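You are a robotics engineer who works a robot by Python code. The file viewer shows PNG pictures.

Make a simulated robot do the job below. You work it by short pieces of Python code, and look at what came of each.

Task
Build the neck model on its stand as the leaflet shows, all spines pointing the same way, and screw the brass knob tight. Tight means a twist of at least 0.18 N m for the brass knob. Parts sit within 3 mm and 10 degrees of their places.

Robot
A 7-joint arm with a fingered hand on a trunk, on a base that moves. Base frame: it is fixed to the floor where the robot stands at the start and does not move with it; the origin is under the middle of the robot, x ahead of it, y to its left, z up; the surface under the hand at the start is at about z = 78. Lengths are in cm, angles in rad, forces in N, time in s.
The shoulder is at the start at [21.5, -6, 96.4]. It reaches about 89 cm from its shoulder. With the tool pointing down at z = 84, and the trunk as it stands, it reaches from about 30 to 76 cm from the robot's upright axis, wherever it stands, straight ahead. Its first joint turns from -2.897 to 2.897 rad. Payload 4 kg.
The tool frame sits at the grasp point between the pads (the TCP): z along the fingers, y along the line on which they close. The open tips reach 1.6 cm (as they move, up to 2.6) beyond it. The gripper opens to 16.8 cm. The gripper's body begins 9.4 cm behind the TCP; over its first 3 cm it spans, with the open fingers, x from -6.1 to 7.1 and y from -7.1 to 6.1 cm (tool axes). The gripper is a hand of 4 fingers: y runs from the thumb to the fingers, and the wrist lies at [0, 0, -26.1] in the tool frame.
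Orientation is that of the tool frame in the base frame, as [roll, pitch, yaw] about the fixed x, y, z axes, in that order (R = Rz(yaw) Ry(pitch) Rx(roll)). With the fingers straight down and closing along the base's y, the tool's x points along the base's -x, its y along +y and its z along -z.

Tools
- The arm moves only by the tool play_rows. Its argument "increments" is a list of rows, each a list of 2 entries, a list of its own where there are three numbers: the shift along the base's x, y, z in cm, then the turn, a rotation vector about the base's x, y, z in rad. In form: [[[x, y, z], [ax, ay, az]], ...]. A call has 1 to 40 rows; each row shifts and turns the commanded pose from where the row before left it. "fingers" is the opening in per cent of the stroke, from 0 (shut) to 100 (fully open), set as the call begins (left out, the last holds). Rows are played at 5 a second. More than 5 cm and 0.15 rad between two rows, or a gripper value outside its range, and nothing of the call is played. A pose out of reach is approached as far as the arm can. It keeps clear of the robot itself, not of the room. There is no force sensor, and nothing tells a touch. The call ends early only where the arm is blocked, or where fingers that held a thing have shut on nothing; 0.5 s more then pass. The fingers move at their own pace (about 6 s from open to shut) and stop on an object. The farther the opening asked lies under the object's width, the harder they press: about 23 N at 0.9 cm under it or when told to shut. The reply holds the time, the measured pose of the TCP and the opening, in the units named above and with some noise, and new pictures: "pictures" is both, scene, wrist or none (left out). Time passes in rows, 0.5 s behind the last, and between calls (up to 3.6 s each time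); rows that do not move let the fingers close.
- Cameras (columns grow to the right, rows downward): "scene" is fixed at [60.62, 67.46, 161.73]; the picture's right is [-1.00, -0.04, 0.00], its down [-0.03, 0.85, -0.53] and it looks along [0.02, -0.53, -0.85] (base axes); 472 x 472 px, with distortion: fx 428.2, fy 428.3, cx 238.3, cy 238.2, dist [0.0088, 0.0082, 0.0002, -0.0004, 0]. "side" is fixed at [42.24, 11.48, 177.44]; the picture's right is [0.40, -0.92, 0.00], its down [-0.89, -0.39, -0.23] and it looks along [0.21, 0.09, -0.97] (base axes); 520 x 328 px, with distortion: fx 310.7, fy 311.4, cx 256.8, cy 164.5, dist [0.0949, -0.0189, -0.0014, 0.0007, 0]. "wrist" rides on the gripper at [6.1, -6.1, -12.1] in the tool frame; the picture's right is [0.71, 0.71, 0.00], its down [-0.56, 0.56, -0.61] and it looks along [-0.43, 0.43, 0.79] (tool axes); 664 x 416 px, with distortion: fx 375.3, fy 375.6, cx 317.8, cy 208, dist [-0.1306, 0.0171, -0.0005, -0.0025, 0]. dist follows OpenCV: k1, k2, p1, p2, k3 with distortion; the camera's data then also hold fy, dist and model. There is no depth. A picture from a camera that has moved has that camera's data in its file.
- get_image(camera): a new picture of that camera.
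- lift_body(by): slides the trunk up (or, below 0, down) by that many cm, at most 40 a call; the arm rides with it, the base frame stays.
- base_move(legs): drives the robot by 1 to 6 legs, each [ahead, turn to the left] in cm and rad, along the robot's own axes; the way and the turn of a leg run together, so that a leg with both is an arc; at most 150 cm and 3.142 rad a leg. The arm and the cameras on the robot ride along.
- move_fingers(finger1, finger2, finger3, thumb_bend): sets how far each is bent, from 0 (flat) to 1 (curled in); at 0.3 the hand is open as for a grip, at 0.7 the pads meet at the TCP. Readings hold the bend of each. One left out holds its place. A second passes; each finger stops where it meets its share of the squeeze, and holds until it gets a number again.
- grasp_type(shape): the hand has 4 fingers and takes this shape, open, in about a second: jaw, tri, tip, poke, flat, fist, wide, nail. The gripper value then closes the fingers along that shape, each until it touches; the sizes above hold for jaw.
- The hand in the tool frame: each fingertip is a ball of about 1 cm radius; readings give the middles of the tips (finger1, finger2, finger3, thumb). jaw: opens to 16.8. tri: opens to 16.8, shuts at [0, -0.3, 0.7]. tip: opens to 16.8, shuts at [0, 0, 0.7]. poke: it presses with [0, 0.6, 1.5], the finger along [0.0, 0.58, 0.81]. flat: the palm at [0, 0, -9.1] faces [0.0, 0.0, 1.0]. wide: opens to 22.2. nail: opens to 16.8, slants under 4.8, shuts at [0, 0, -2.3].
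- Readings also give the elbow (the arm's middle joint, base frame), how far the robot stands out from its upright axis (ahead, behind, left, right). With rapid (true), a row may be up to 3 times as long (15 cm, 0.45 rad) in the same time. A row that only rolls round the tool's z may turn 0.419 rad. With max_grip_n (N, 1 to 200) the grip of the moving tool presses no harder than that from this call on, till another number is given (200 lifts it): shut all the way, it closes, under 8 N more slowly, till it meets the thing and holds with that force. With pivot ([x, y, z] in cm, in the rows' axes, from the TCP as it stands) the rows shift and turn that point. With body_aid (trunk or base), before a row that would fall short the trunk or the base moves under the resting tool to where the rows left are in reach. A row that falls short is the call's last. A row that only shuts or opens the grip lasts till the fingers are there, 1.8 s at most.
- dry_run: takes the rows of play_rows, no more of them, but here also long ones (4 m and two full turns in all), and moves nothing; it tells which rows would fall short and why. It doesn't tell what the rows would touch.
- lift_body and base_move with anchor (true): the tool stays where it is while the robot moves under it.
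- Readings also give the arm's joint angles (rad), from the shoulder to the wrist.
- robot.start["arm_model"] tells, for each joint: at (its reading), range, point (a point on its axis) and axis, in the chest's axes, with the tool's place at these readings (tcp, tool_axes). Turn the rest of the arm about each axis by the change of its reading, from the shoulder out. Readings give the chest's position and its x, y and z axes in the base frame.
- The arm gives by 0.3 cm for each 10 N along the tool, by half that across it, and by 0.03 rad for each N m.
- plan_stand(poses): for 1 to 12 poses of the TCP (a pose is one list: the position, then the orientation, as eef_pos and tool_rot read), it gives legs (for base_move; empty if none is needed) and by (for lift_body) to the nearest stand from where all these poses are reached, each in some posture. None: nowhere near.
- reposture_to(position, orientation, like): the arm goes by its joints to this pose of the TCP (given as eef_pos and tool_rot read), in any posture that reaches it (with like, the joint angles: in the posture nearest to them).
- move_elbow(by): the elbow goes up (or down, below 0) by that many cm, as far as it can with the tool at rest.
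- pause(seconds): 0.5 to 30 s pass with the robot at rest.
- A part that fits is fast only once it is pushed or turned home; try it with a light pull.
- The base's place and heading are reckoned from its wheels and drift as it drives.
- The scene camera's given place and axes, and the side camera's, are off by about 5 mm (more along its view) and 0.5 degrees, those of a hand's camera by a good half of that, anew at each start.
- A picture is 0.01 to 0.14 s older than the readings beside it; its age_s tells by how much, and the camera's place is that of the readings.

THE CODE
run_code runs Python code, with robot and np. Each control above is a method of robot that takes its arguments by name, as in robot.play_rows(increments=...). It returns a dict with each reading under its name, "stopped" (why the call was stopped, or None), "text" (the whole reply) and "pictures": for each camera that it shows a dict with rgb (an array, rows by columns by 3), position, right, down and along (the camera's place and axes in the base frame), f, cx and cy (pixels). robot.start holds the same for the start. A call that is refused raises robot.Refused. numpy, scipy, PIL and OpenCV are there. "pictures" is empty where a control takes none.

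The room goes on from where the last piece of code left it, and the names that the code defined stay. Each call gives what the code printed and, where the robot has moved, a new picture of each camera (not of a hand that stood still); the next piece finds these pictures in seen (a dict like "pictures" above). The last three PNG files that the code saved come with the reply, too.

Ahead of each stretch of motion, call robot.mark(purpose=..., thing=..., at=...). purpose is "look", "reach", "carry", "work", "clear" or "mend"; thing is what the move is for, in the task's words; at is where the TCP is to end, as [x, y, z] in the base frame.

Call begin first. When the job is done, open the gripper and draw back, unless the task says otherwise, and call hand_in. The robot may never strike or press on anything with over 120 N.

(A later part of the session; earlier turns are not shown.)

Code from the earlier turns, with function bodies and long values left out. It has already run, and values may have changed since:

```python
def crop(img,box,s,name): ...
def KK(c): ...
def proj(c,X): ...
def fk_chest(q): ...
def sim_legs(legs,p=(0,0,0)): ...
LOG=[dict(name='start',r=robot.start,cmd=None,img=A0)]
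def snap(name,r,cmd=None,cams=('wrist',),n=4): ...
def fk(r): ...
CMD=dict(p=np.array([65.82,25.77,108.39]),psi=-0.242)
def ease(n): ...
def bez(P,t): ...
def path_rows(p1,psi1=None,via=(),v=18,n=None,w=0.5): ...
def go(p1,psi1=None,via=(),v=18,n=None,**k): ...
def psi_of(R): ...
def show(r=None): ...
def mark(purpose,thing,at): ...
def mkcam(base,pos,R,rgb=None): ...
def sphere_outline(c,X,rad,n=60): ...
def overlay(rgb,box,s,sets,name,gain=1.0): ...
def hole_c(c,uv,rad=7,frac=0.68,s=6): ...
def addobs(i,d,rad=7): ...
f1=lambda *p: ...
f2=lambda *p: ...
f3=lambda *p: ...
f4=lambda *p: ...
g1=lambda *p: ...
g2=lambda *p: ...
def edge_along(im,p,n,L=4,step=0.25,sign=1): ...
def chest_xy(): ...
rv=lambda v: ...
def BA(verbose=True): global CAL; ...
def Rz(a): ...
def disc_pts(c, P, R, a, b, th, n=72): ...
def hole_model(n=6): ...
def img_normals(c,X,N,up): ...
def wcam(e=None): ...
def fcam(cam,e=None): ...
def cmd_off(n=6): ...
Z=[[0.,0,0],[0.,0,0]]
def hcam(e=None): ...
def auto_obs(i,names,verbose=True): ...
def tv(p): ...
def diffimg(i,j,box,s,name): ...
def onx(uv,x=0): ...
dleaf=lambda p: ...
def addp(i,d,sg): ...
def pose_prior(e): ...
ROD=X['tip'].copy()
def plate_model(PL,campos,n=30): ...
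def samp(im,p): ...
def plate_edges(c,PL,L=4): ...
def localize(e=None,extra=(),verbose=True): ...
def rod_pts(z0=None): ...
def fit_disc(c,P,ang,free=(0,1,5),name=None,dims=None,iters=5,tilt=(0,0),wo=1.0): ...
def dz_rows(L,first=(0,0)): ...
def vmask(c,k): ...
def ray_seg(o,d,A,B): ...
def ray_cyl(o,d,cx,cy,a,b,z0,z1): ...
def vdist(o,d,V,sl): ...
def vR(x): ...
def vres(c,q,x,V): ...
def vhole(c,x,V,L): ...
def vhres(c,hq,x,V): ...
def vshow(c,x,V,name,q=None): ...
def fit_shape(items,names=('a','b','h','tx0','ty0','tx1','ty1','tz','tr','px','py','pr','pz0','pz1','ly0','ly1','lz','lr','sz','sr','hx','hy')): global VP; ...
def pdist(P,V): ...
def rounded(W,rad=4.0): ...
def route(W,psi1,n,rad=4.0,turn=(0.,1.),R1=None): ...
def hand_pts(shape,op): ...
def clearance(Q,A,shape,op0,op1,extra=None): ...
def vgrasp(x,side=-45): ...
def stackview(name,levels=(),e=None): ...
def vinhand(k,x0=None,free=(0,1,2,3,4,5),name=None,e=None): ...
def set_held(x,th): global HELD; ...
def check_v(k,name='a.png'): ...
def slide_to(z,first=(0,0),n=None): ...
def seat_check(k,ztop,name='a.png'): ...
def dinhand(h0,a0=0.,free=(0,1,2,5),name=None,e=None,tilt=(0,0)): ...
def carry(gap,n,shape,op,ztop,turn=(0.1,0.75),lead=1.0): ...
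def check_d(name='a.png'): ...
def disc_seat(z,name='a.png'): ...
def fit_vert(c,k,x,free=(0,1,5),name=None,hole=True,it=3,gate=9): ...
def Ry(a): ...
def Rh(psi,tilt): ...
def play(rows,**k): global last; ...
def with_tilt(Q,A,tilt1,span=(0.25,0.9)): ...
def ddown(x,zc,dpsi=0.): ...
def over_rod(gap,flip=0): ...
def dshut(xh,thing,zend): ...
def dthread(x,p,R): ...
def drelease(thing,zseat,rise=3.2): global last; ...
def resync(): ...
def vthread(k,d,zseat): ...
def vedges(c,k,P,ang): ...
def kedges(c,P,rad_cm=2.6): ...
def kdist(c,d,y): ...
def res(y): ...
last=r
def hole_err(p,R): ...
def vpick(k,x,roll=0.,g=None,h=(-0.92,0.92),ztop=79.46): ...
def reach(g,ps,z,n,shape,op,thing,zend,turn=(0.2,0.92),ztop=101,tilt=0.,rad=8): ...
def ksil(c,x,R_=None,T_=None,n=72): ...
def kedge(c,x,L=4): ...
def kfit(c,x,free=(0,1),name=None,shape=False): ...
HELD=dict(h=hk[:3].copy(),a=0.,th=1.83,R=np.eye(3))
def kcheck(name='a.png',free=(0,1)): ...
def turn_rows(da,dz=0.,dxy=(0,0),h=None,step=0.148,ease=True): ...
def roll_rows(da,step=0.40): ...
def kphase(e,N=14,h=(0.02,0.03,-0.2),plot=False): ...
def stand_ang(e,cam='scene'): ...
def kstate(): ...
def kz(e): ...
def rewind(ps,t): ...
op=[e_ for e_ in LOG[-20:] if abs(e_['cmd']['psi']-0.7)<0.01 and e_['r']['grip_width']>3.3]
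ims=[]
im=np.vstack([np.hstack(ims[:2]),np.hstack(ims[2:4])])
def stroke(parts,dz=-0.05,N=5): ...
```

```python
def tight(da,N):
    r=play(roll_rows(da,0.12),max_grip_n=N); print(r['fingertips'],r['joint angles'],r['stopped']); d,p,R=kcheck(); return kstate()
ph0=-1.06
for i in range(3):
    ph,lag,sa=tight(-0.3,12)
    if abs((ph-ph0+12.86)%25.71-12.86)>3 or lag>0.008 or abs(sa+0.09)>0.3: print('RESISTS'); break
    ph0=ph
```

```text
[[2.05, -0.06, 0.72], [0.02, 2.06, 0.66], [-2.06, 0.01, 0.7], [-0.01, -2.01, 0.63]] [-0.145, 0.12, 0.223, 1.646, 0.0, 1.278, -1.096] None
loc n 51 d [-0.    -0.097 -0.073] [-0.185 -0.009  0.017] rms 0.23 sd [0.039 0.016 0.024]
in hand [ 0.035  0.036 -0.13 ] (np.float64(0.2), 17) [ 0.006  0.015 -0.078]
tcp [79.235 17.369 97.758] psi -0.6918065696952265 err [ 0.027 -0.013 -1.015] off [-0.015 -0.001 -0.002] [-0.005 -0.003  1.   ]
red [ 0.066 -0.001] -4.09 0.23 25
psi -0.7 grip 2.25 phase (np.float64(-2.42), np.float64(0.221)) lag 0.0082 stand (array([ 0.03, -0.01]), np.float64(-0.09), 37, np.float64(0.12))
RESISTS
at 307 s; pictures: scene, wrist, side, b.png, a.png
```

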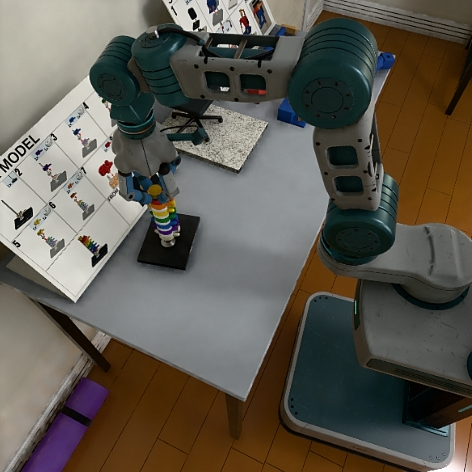

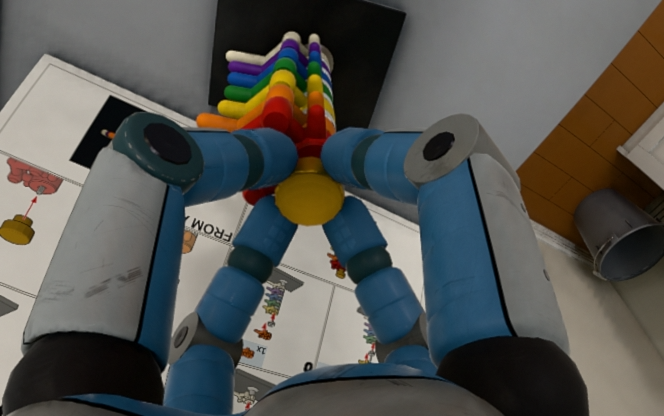

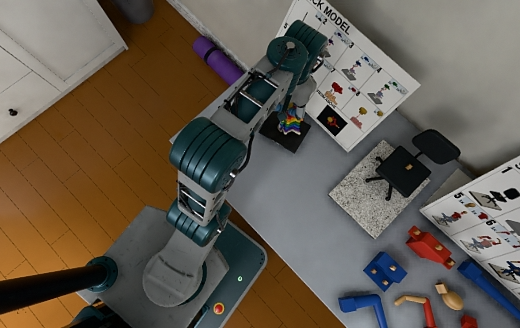

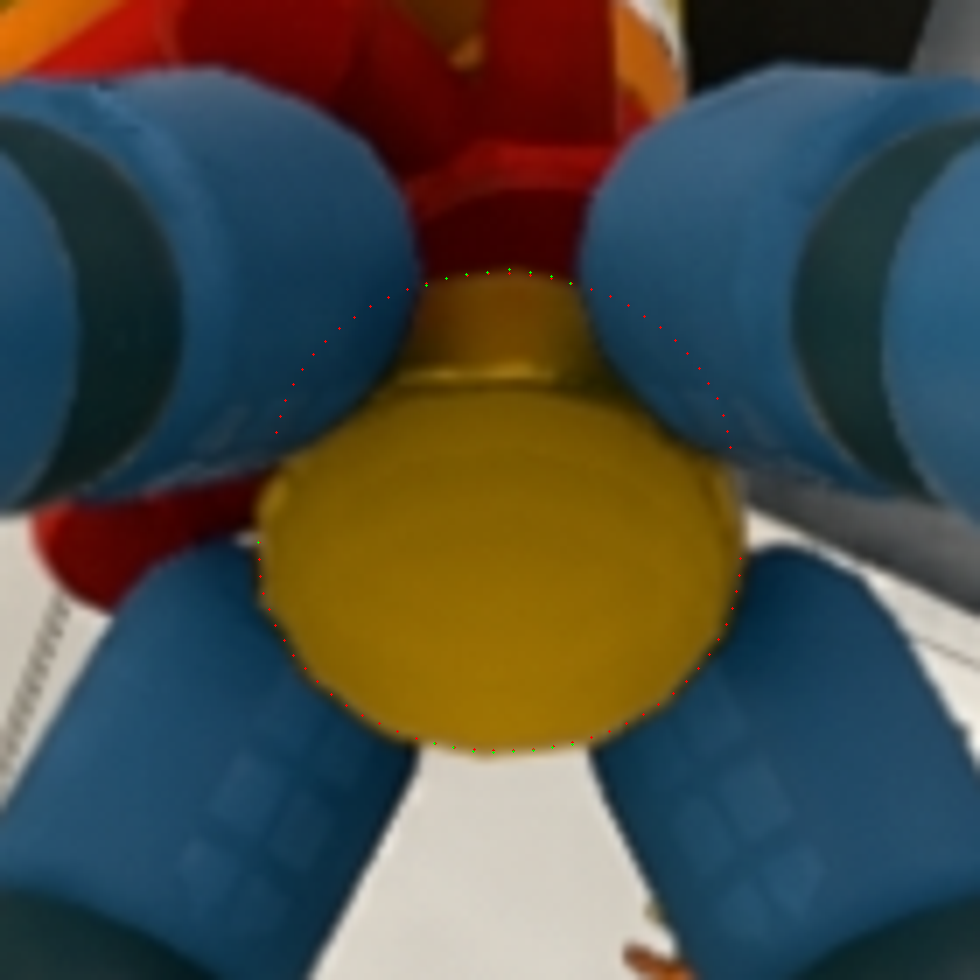

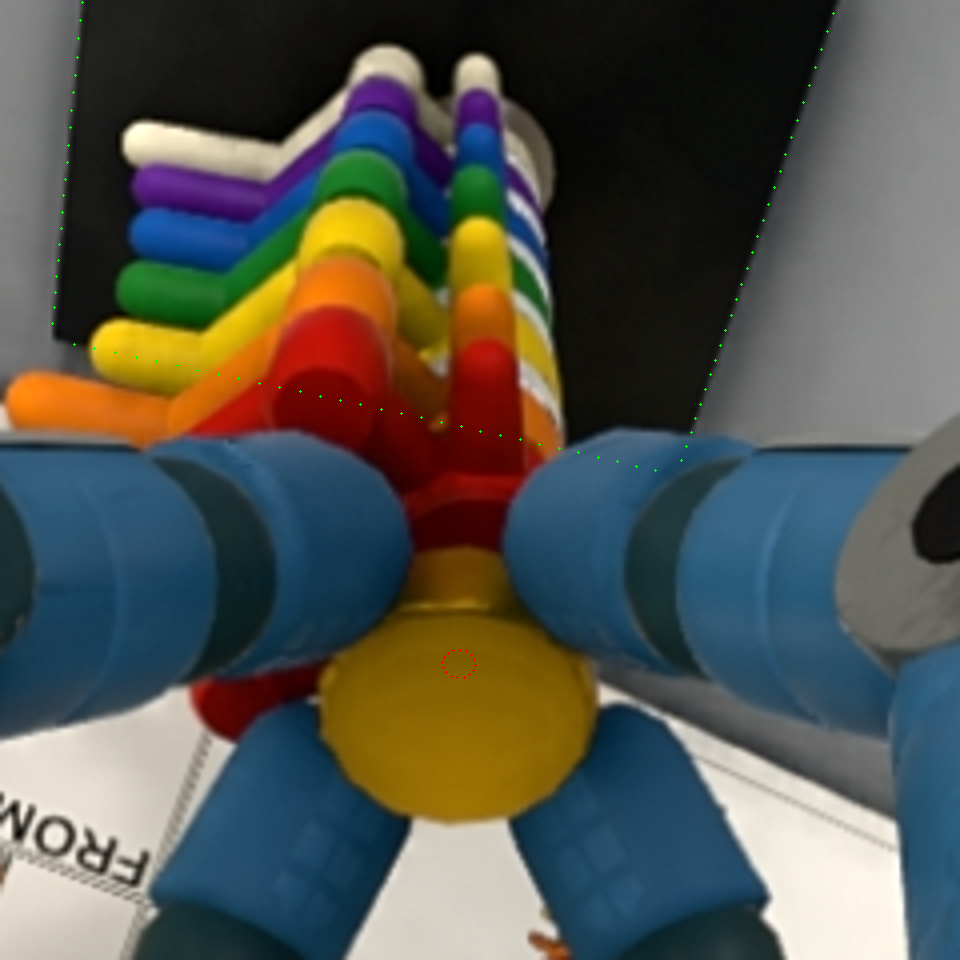

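```python
ph,lag,sa=tight(-0.22,12)
```

```text
[[2.05, -0.06, 0.72], [0.02, 2.06, 0.66], [-2.06, 0.01, 0.7], [-0.01, -2.01, 0.63]] [-0.171, 0.164, 0.223, 1.646, -0.012, 1.274, -0.874] None
loc n 51 d [-0.006 -0.051 -0.07 ] [-0.102 -0.001  0.543] rms 0.3 sd [0.06  0.017 0.025]
in hand [ 0.026  0.03  -0.13 ] (np.float64(0.18), 17) [ 0.007  0.016 -0.096]
tcp [79.261 17.363 97.76 ] psi -0.9178657380784055 err [ 0.059 -0.017 -1.013] off [ 0.011 -0.007  0.   ] [-0.003  0.001  1.   ]
red [ 0.089 -0.006] -4.75 0.21 21
psi -0.92 grip 2.23 phase (np.float64(-1.87), np.float64(0.231)) lag 0.0016 stand (array([ 0.03, -0.01]), np.float64(-0.09), 37, np.float64(0.12))
at 308 s; pictures: scene, wrist, side, b.png, a.png
```

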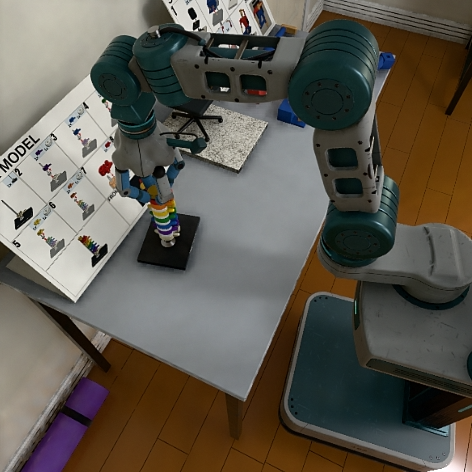

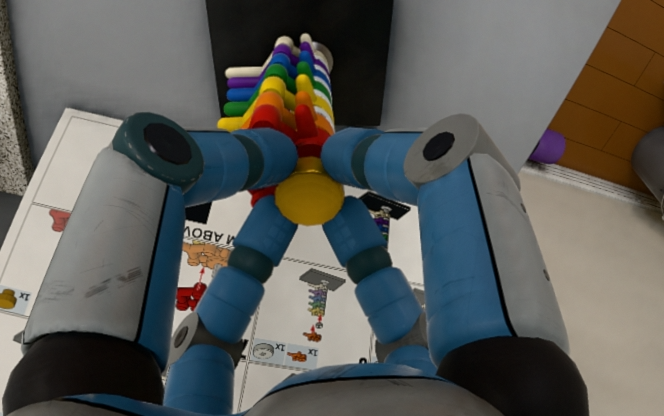

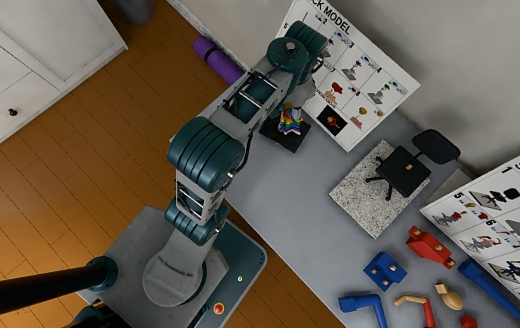

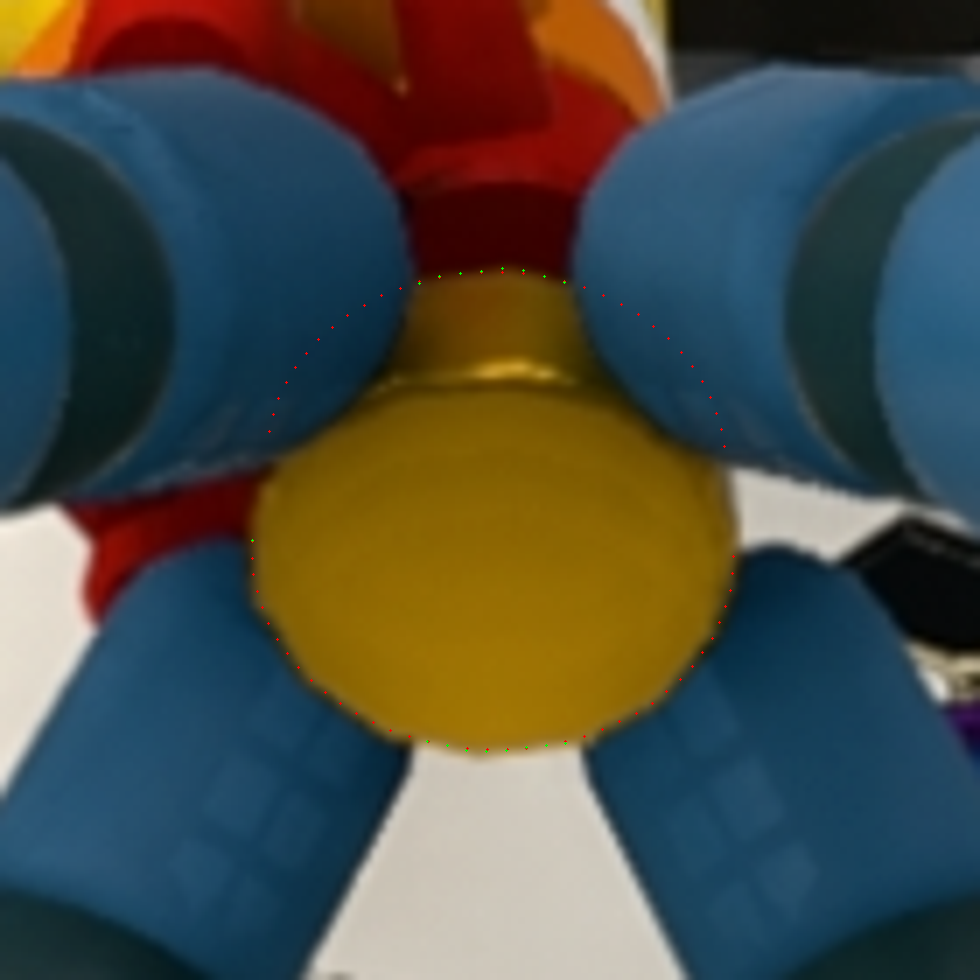

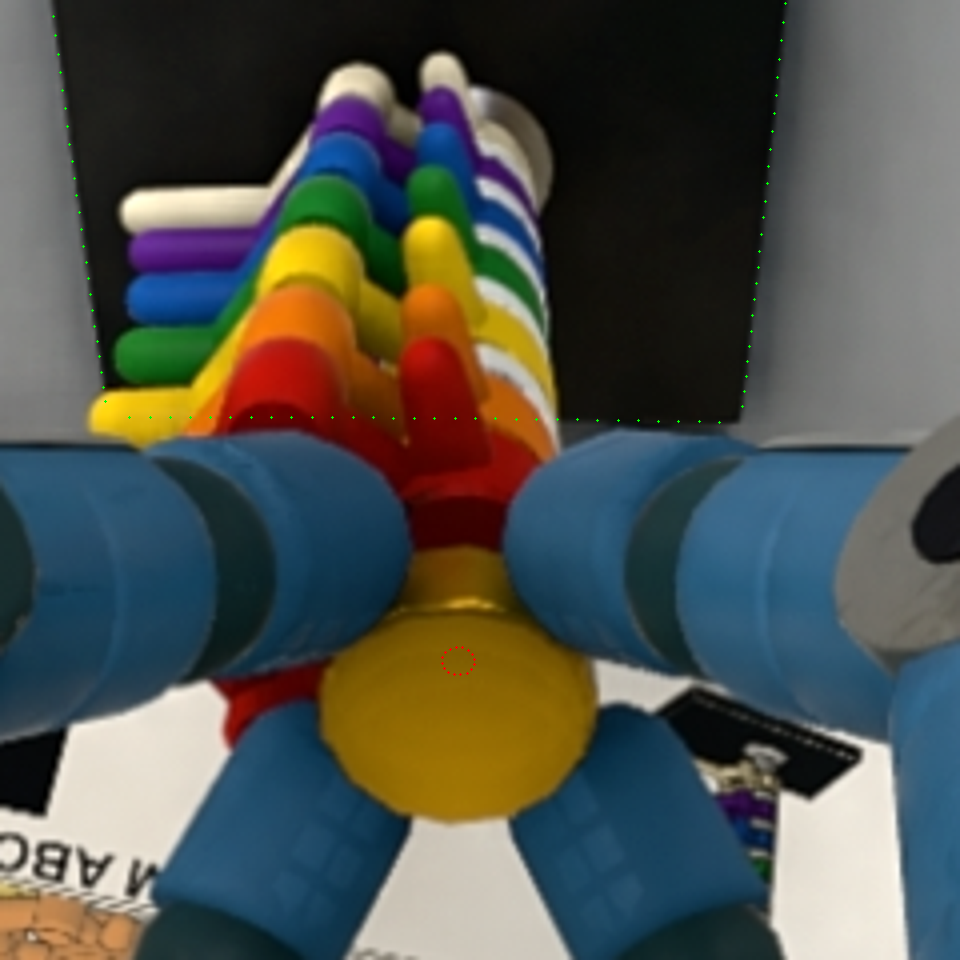

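```python
def tight(da,N,step=0.15):
    r=play(roll_rows(da,step),max_grip_n=N); print(r['fingertips'],r['joint angles'],r['stopped']); d,p,R=kcheck(); return kstate()
ph0=-1.9
for i in range(5):
    ph,lag,sa=tight(-0.3,12)
    if abs((ph-ph0+12.86)%25.71-12.86)>3 or lag>0.012 or abs(sa+0.09)>0.3 or last['stopped']: print('RESISTS'); break
```

```text
[[2.05, -0.06, 0.72], [0.02, 2.06, 0.66], [-2.06, 0.01, 0.7], [0.0, -2.0, 0.65]] [-0.209, 0.216, 0.23, 1.637, -0.007, 1.278, -0.592] None
loc n 47 d [-0.05  -0.066 -0.071] [-0.11   0.12  -0.041] rms 0.16 sd [0.025 0.016 0.028]
in hand [ 0.021  0.024 -0.13 ] (np.float64(0.22), 16) [-0.013  0.001 -0.073]
tcp [79.242 17.359 97.76 ] psi -1.220636579323726 err [ 0.029 -0.027 -1.013] off [-0.008 -0.011 -0.   ] [-0.004 -0.003  1.   ]
red [-0.275 -0.084] -1.99 0.1 3
psi -1.22 grip 2.13 phase (np.float64(-1.6), np.float64(0.159)) lag -0.0006 stand (array([ 0.03, -0.01]), np.float64(-0.09), 37, np.float64(0.13))
[[2.05, -0.06, 0.72], [0.02, 2.06, 0.66], [-2.05, -0.07, 0.66], [0.0, -2.0, 0.65]] [-0.243, 0.267, 0.232, 1.634, -0.009, 1.278, -0.312] None
loc n 26 d [-0.06  -0.062 -0.05 ] [-0.1    0.128 -0.157] rms 0.27 sd [0.028 0.022 0.04 ]
in hand [ 0.025  0.029 -0.13 ] (np.float64(0.26), 17) [-0.016 -0.002 -0.057]
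tcp [79.198 17.356 97.792] psi -1.513589622963176 err [-0.019 -0.031 -0.981] off [-0.052 -0.014  0.032] [-0.003 -0.002  1.   ]
red [-0.495 -0.028] 3.81 0.0 8
psi -1.52 grip 2.15 phase (np.float64(-2.93), np.float64(0.133)) lag 0.0066 stand (array([ 0.03, -0.01]), np.float64(-0.11), 37, np.float64(0.12))
[[2.05, -0.06, 0.72], [0.02, 2.06, 0.66], [-2.05, -0.07, 0.66], [0.0, -2.0, 0.65]] [-0.278, 0.318, 0.243, 1.62, -0.014, 1.285, -0.024] None
loc n 33 d [ 0.039 -0.052 -0.013] [-0.156 -0.048  0.535] rms 0.43 sd [0.016 0.03  0.048]
in hand [ 0.019  0.027 -0.13 ] (np.float64(0.25), 17) [-0.103 -0.057  0.077]
tcp [79.288 17.336 97.799] psi -1.8134596146335913 err [ 0.059 -0.047 -0.974] off [ 0.038 -0.034  0.039] [-0.003 -0.006  1.   ]
red [ 0.09  -0.093] -3.47 0.08 12
psi -1.82 grip 2.13 phase (np.float64(-2.34), np.float64(0.227)) lag 0.006 stand (array([ 0.03, -0.01]), np.float64(-0.08), 37, np.float64(0.13))
[[2.05, -0.06, 0.72], [0.02, 2.06, 0.66], [-2.05, -0.07, 0.66], [0.0, -2.0, 0.65]] [-0.314, 0.37, 0.243, 1.62, -0.019, 1.279, 0.269] None
loc n 26 d [ 0.056 -0.066 -0.007] [-0.141 -0.095  0.158] rms 0.39 sd [0.018 0.041 0.047]
in hand [ 0.021  0.019 -0.13 ] (np.float64(0.25), 17) [-0.028 -0.014 -0.048]
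tcp [79.28  17.349 97.812] psi -2.1177027207291306 err [ 0.056 -0.031 -0.961] off [ 0.03  -0.021  0.052] [-0.005 -0.002  1.   ]
red [-0.077  0.197] 1.64 0.12 18
psi -2.12 grip 2.13 phase (np.float64(-2.22), np.float64(0.21)) lag 0.0021 stand (array([ 0.03, -0.01]), np.float64(-0.08), 37, np.float64(0.13))
[[2.05, -0.06, 0.72], [0.02, 2.06, 0.66], [-2.05, -0.07, 0.66], [0.0, -2.0, 0.65]] [-0.346, 0.417, 0.253, 1.606, -0.023, 1.285, 0.555] None
loc n 22 d [ 0.044 -0.006 -0.005] [-0.003 -0.108  0.117] rms 0.39 sd [0.02 0.06 0.05]
in hand [ 0.031  0.01  -0.13 ] (np.float64(0.28), 16) [-0.07  -0.057  0.037]
tcp [79.296 17.411 97.827] psi -2.415613871940312 err [ 0.065  0.035 -0.946] off [0.046 0.041 0.067] [-0.004 -0.005  1.   ]
red [ 0.061 -0.048] -5.65 0.21 42
psi -2.42 grip 2.13 phase (np.float64(-2.46), np.float64(0.134)) lag 0.0043 stand (array([ 0.03, -0.01]), np.float64(-0.11), 37, np.float64(0.12))
at 312 s; pictures: scene, wrist, side, b.png, a.png
```

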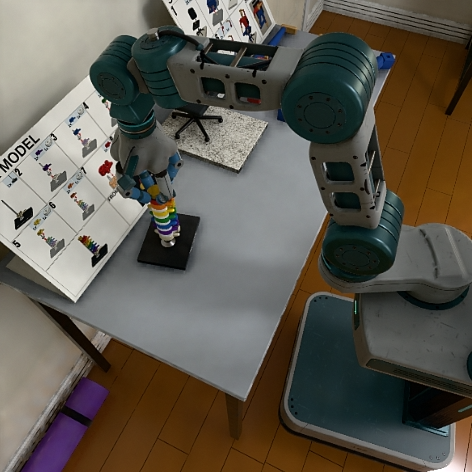

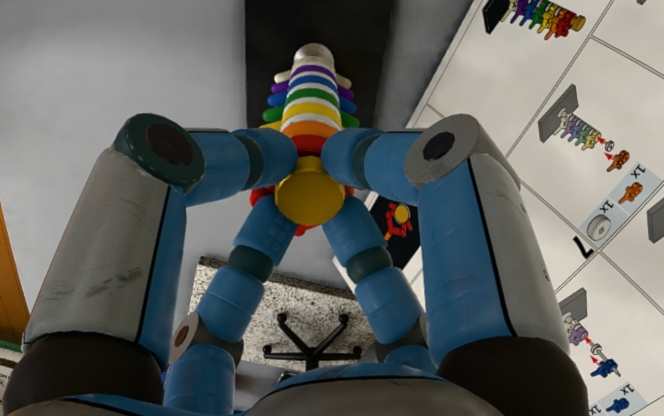

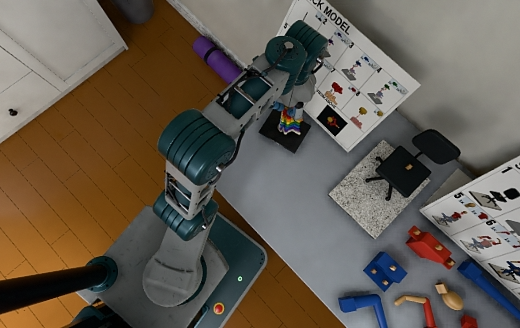

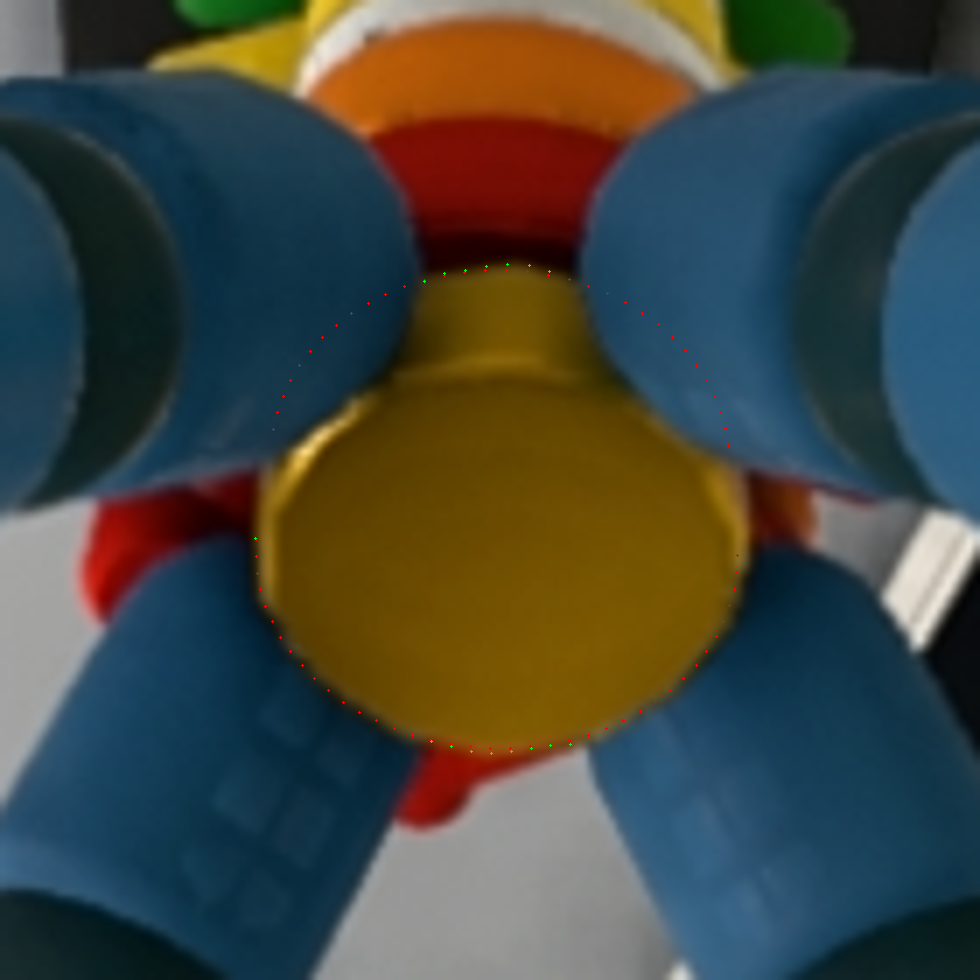

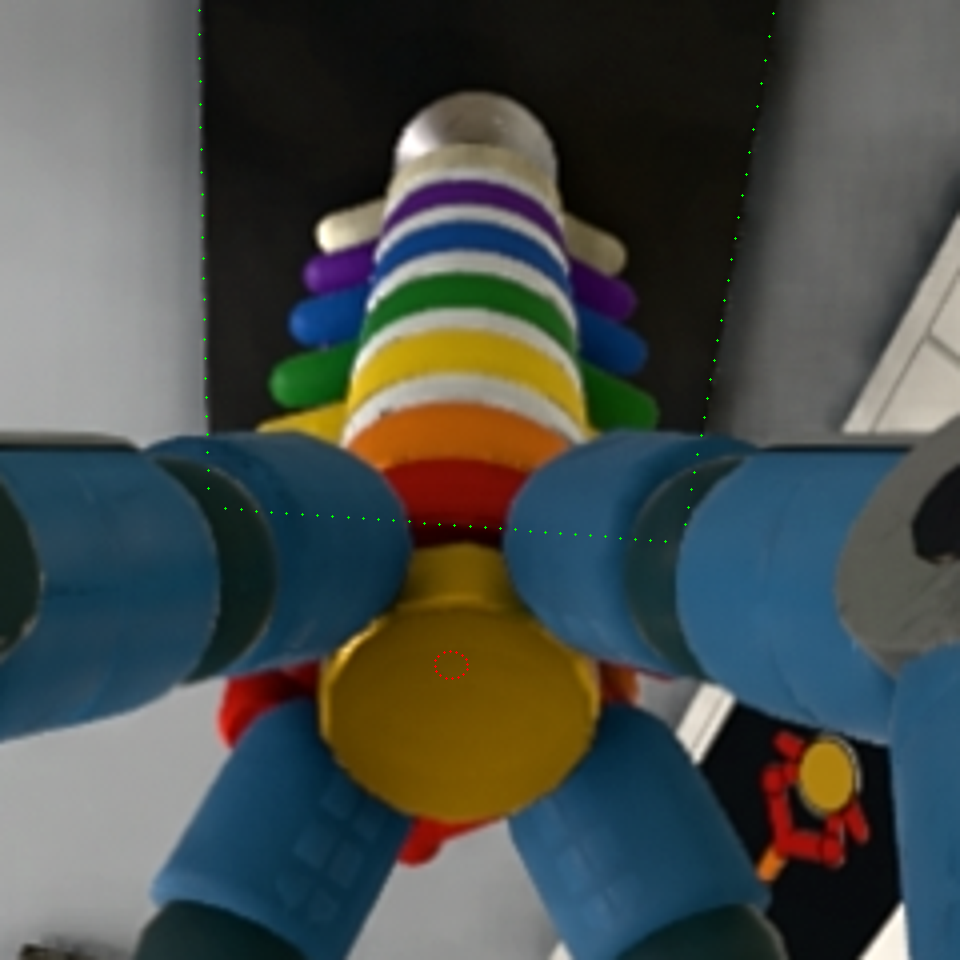

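```python
ph0=-2.3
for i in range(6):
    ph,lag,sa=tight(-0.31,12,0.32)
    if abs((ph-ph0+12.86)%25.71-12.86)>3 or lag>0.012 or abs(sa+0.09)>0.3 or last['stopped']: print('RESISTS'); break
print(kz(LOG[-1]))
```

```text
[[2.05, -0.06, 0.72], [0.02, 2.06, 0.66], [-2.05, -0.07, 0.66], [0.0, -2.0, 0.65]] [-0.384, 0.459, 0.26, 1.595, 0.002, 1.285, 0.836] None
loc n 23 d [ 0.045 -0.006 -0.024] [-0.01  -0.117 -0.098] rms 0.26 sd [0.022 0.06  0.05 ]
in hand [ 0.015  0.032 -0.13 ] (np.float64(0.25), 16) [-0.072 -0.029  0.021]
tcp [79.281 17.435 97.798] psi -2.7246607486171133 err [ 0.047  0.053 -0.975] off [0.031 0.065 0.038] [-0.  0.  1.]
red [ 0.105 -0.027] -5.88 0.18 35
psi -2.73 grip 2.13 phase (np.float64(-3.16), np.float64(0.214)) lag 0.0054 stand (array([ 0.03, -0.01]), np.float64(-0.11), 37, np.float64(0.12))
[[2.05, -0.06, 0.72], [0.03, 2.14, 0.68], [-2.05, -0.07, 0.66], [0.0, -2.0, 0.65]] [-0.415, 0.504, 0.272, 1.58, -0.003, 1.293, 1.138] None
loc n 28 d [ 0.021 -0.001  0.008] [ 0.073 -0.047  0.518] rms 0.45 sd [0.023 0.028 0.044]
in hand [-0.03  0.08 -0.13] (np.float64(0.31), 18) [-0.059  0.054 -0.074]
tcp [79.239 17.443 97.84 ] psi -3.0346402489224418 err [-0.004  0.07  -0.933] off [-0.011  0.073  0.08 ] [ 0.003 -0.001  1.   ]
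red [-0.    -0.046] -5.77 0.12 21
psi -3.04 grip 2.12 phase (np.float64(6.32), np.float64(0.188)) lag 0.0048 stand (array([ 0.04, -0.04]), np.float64(-0.78), 35, np.float64(0.13))
RESISTS
[ 0.017 -0.015 97.662]
at 314 s; pictures: scene, wrist, side, b.png, a.png
```

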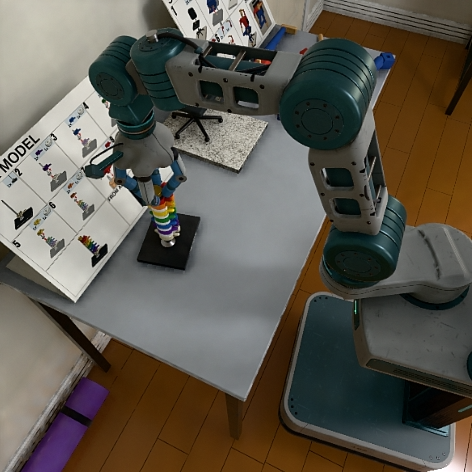

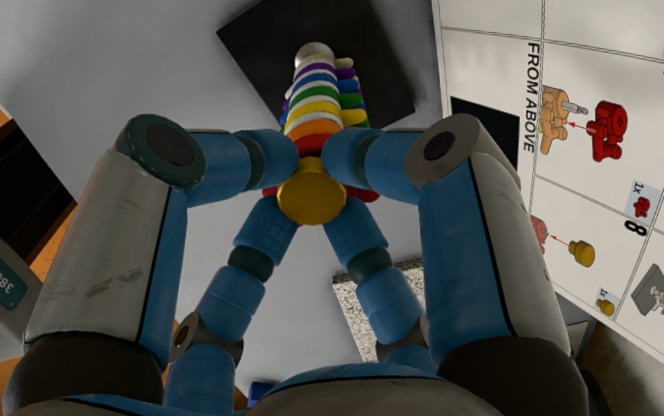

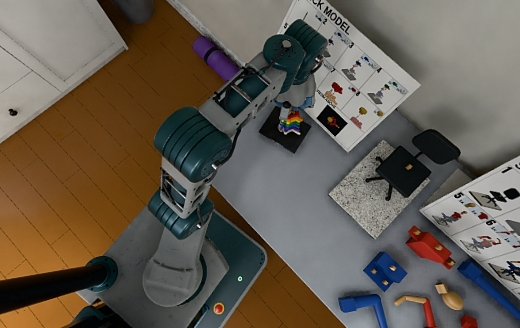

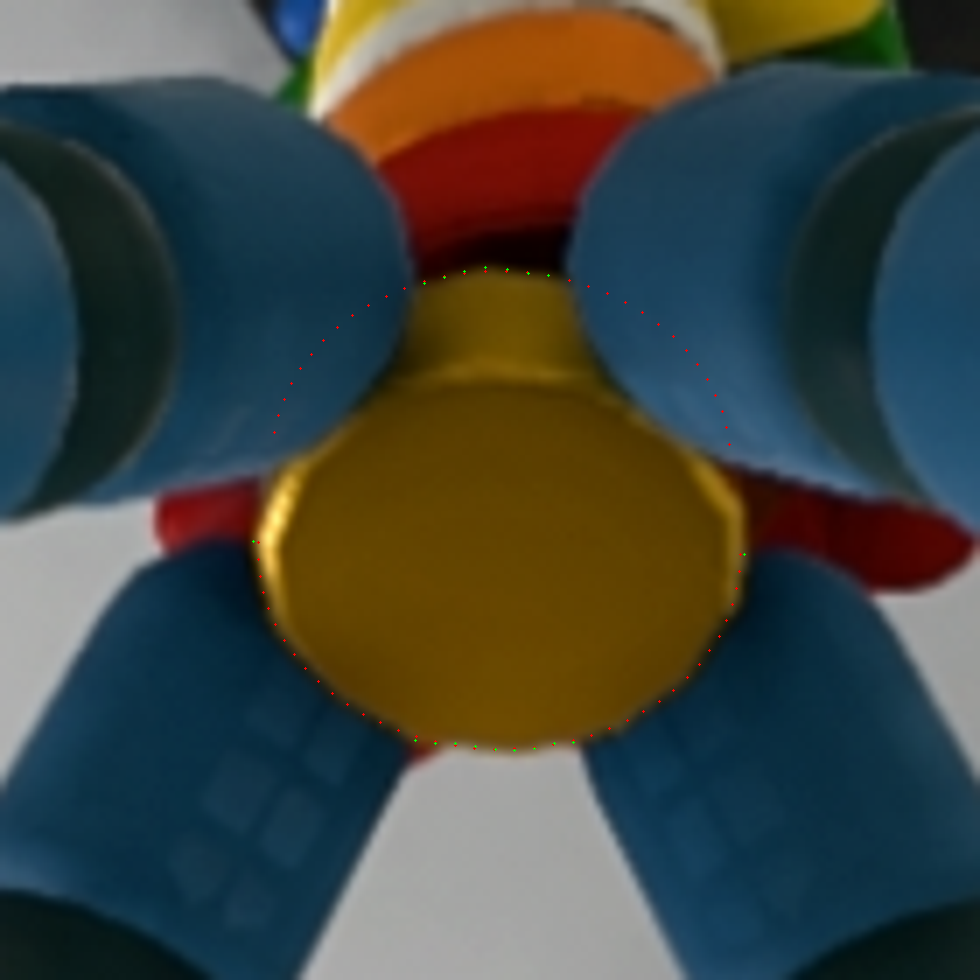

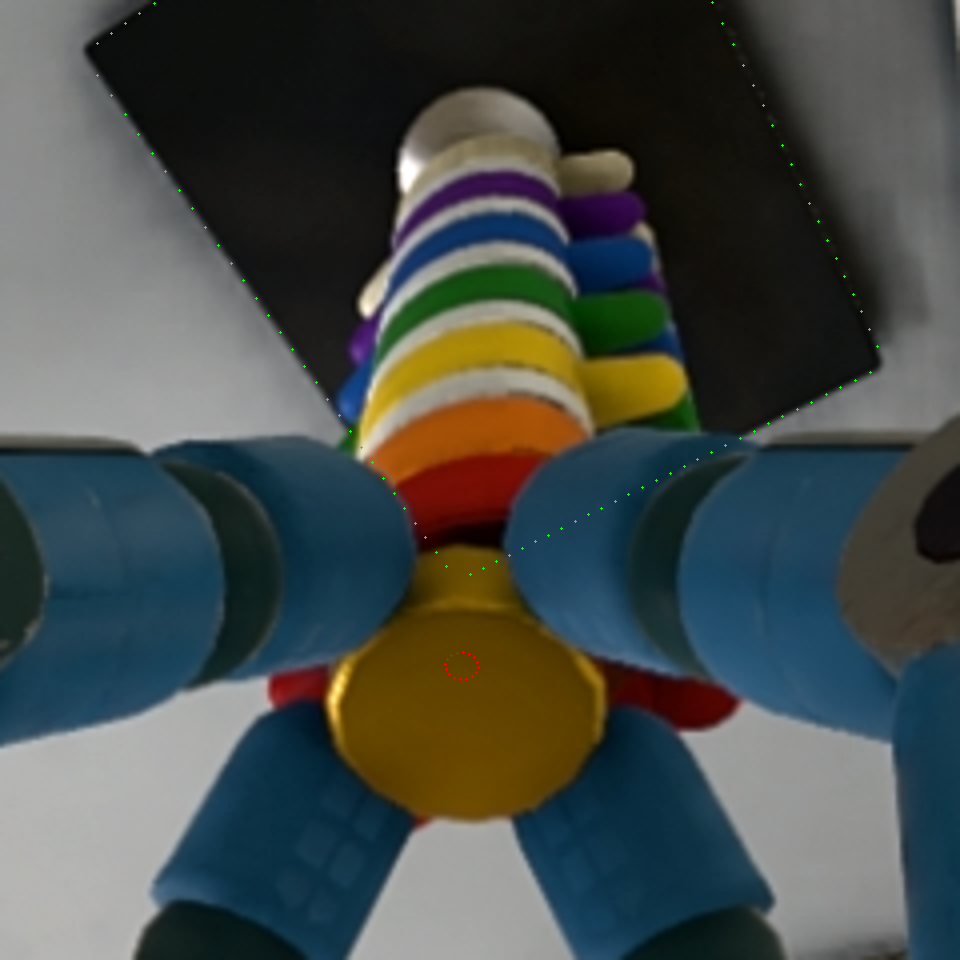

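```python
mark('work','brass knob',CMD['p']-[0,0,0.3])
r=play([[[0.,0,-0.1],[0.,0,0]],[[0.,0,-0.2],[0.,0,0]],[[0.,0,0],[0.,0,-0.05]],[[0.,0,0],[0.,0,-0.07]],[[0.,0,0],[0.,0,-0.05]]],max_grip_n=23); show(); d,p,R=kcheck(); kstate()
```

```text
t 315.8 cmd [79.25 17.37 97.46] -3.21 | eef [79.25, 17.41, 97.78] [-3.141, -0.008, -0.057] | fk [79.285 17.581 97.85 ] 3.0857 
 grip 2.16 [0.65, 0.65, 0.65, 0.65] [[2.05, -0.06, 0.72], [0.08, 2.18, 0.58], [-2.05, -0.03, 0.6], [0.02, -1.86, 0.65]] 
 q [-0.435, 0.531, 0.271, 1.583, -0.005, 1.281, 1.295] [-52.5, 6.5]
loc n 30 d [-0.02  -0.02   0.012] [0.006 0.065 0.366] rms 0.41 sd [0.025 0.027 0.046]
in hand [ 0.034  0.067 -0.13 ] (np.float64(0.22), 14) [-0.039 -0.024  0.032]
tcp [79.229 17.457 97.813] psi 3.085289427265756 err [ 0.003  0.082 -0.96 ] off [-0.021  0.087  0.353] [-0.007  0.001  1.   ]
red [ 0.012 -0.038] -6.05 0.13 25
psi -3.21 grip 2.16 phase (np.float64(10.31), np.float64(0.2)) lag 0.0117 stand (array([ 0.05, -0.04]), np.float64(-0.73), 36, np.float64(0.13))
at 316 s; pictures: scene, wrist, side, b.png, a.png
```

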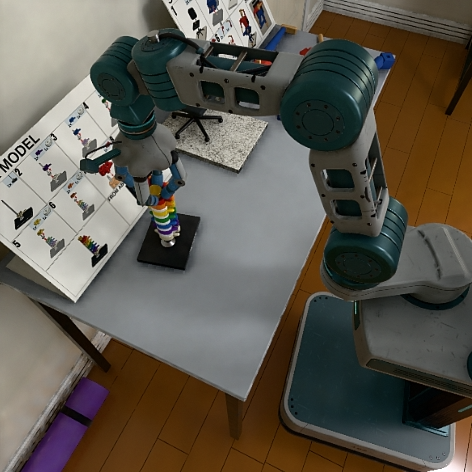

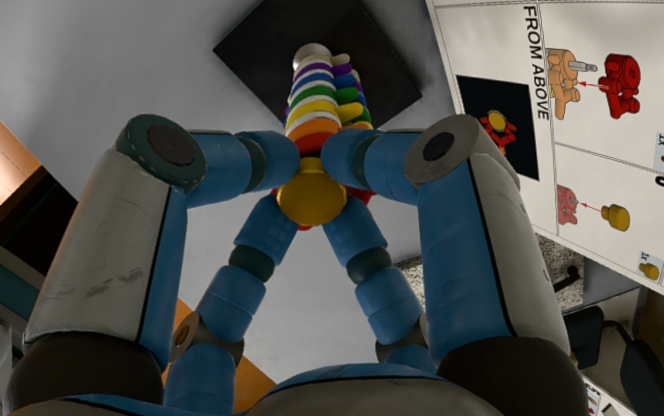

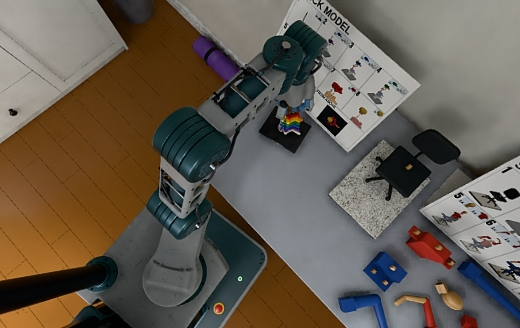

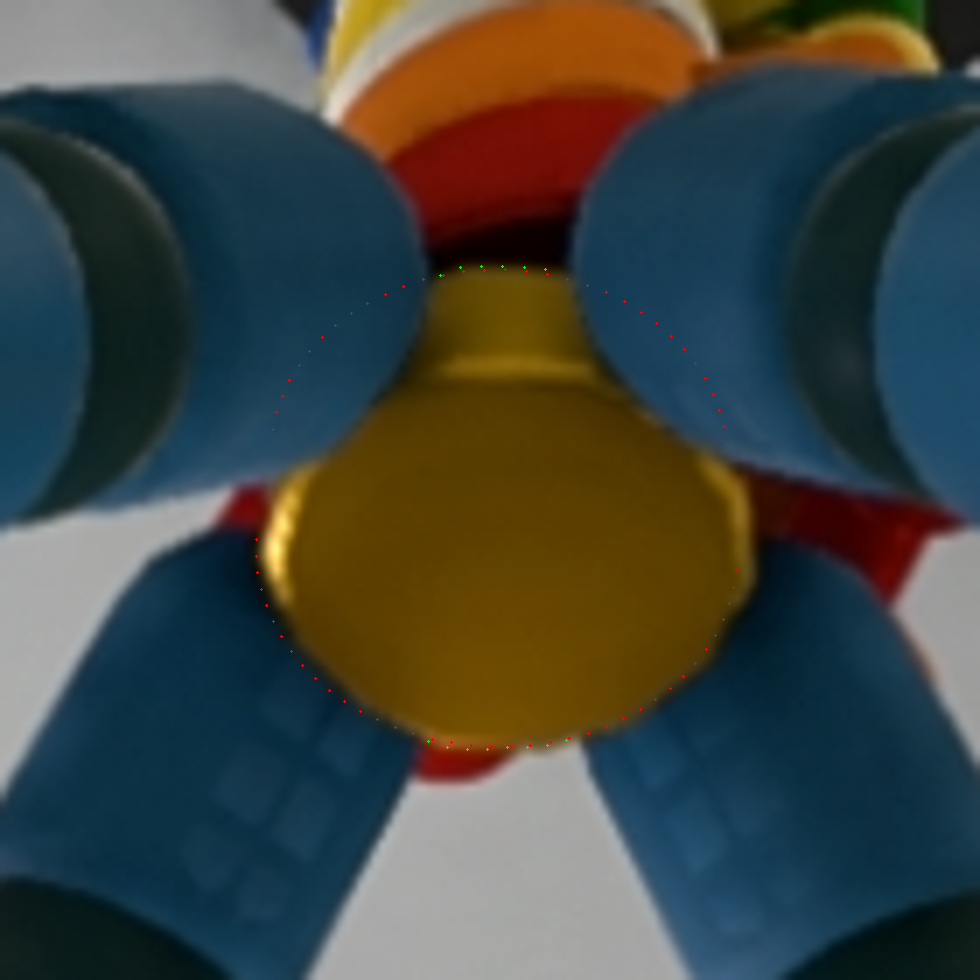

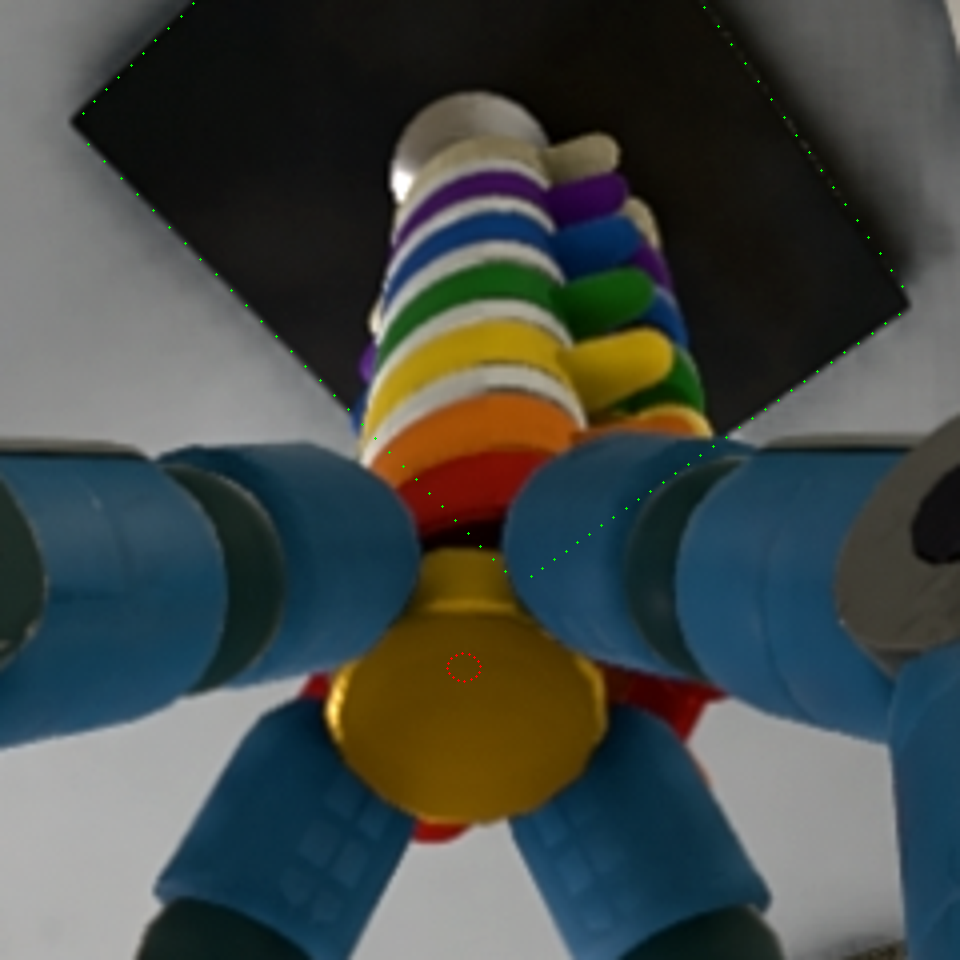

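```python
r=play([[[0.,0,0],[0.,0,-0.05]],[[0.,0,0],[0.,0,-0.07]],[[0.,0,0],[0.,0,-0.05]]]); show(); d,p,R=kcheck(); kstate()
```

```text
t 316.6 cmd [79.25 17.37 97.46] -3.38 | eef [79.25, 17.39, 97.78] [3.139, -0.007, -0.219] | fk [79.298 17.553 97.85 ] 2.9218 
 grip 2.16 [0.65, 0.65, 0.65, 0.65] [[2.05, -0.06, 0.72], [0.08, 2.18, 0.58], [-2.05, -0.03, 0.6], [0.02, -1.86, 0.65]] 
 q [-0.452, 0.55, 0.278, 1.574, 0.005, 1.283, 1.447] [-52.5, 6.5]
loc n 49 d [-0.085 -0.068 -0.094] [0.043 0.231 1.72 ] rms 0.56 sd [0.025 0.016 0.036]
in hand [-0.015  0.097 -0.13 ] (np.float64(0.27), 14) [-0.142  0.005  0.092]
tcp [79.166 17.388 97.695] psi 2.923671642312624 err [-0.06   0.01  -1.078] off [-0.084  0.018  0.235] [-0.007  0.003  1.   ]
red [ 0.024 -0.047] -6.83 0.14 25
psi -3.38 grip 2.16 phase (np.float64(-10.93), np.float64(0.277)) lag 0.0188 stand (array([ 0.05, -0.04]), np.float64(-0.79), 36, np.float64(0.13))
at 317 s; pictures: scene, wrist, side, b.png, a.png
```

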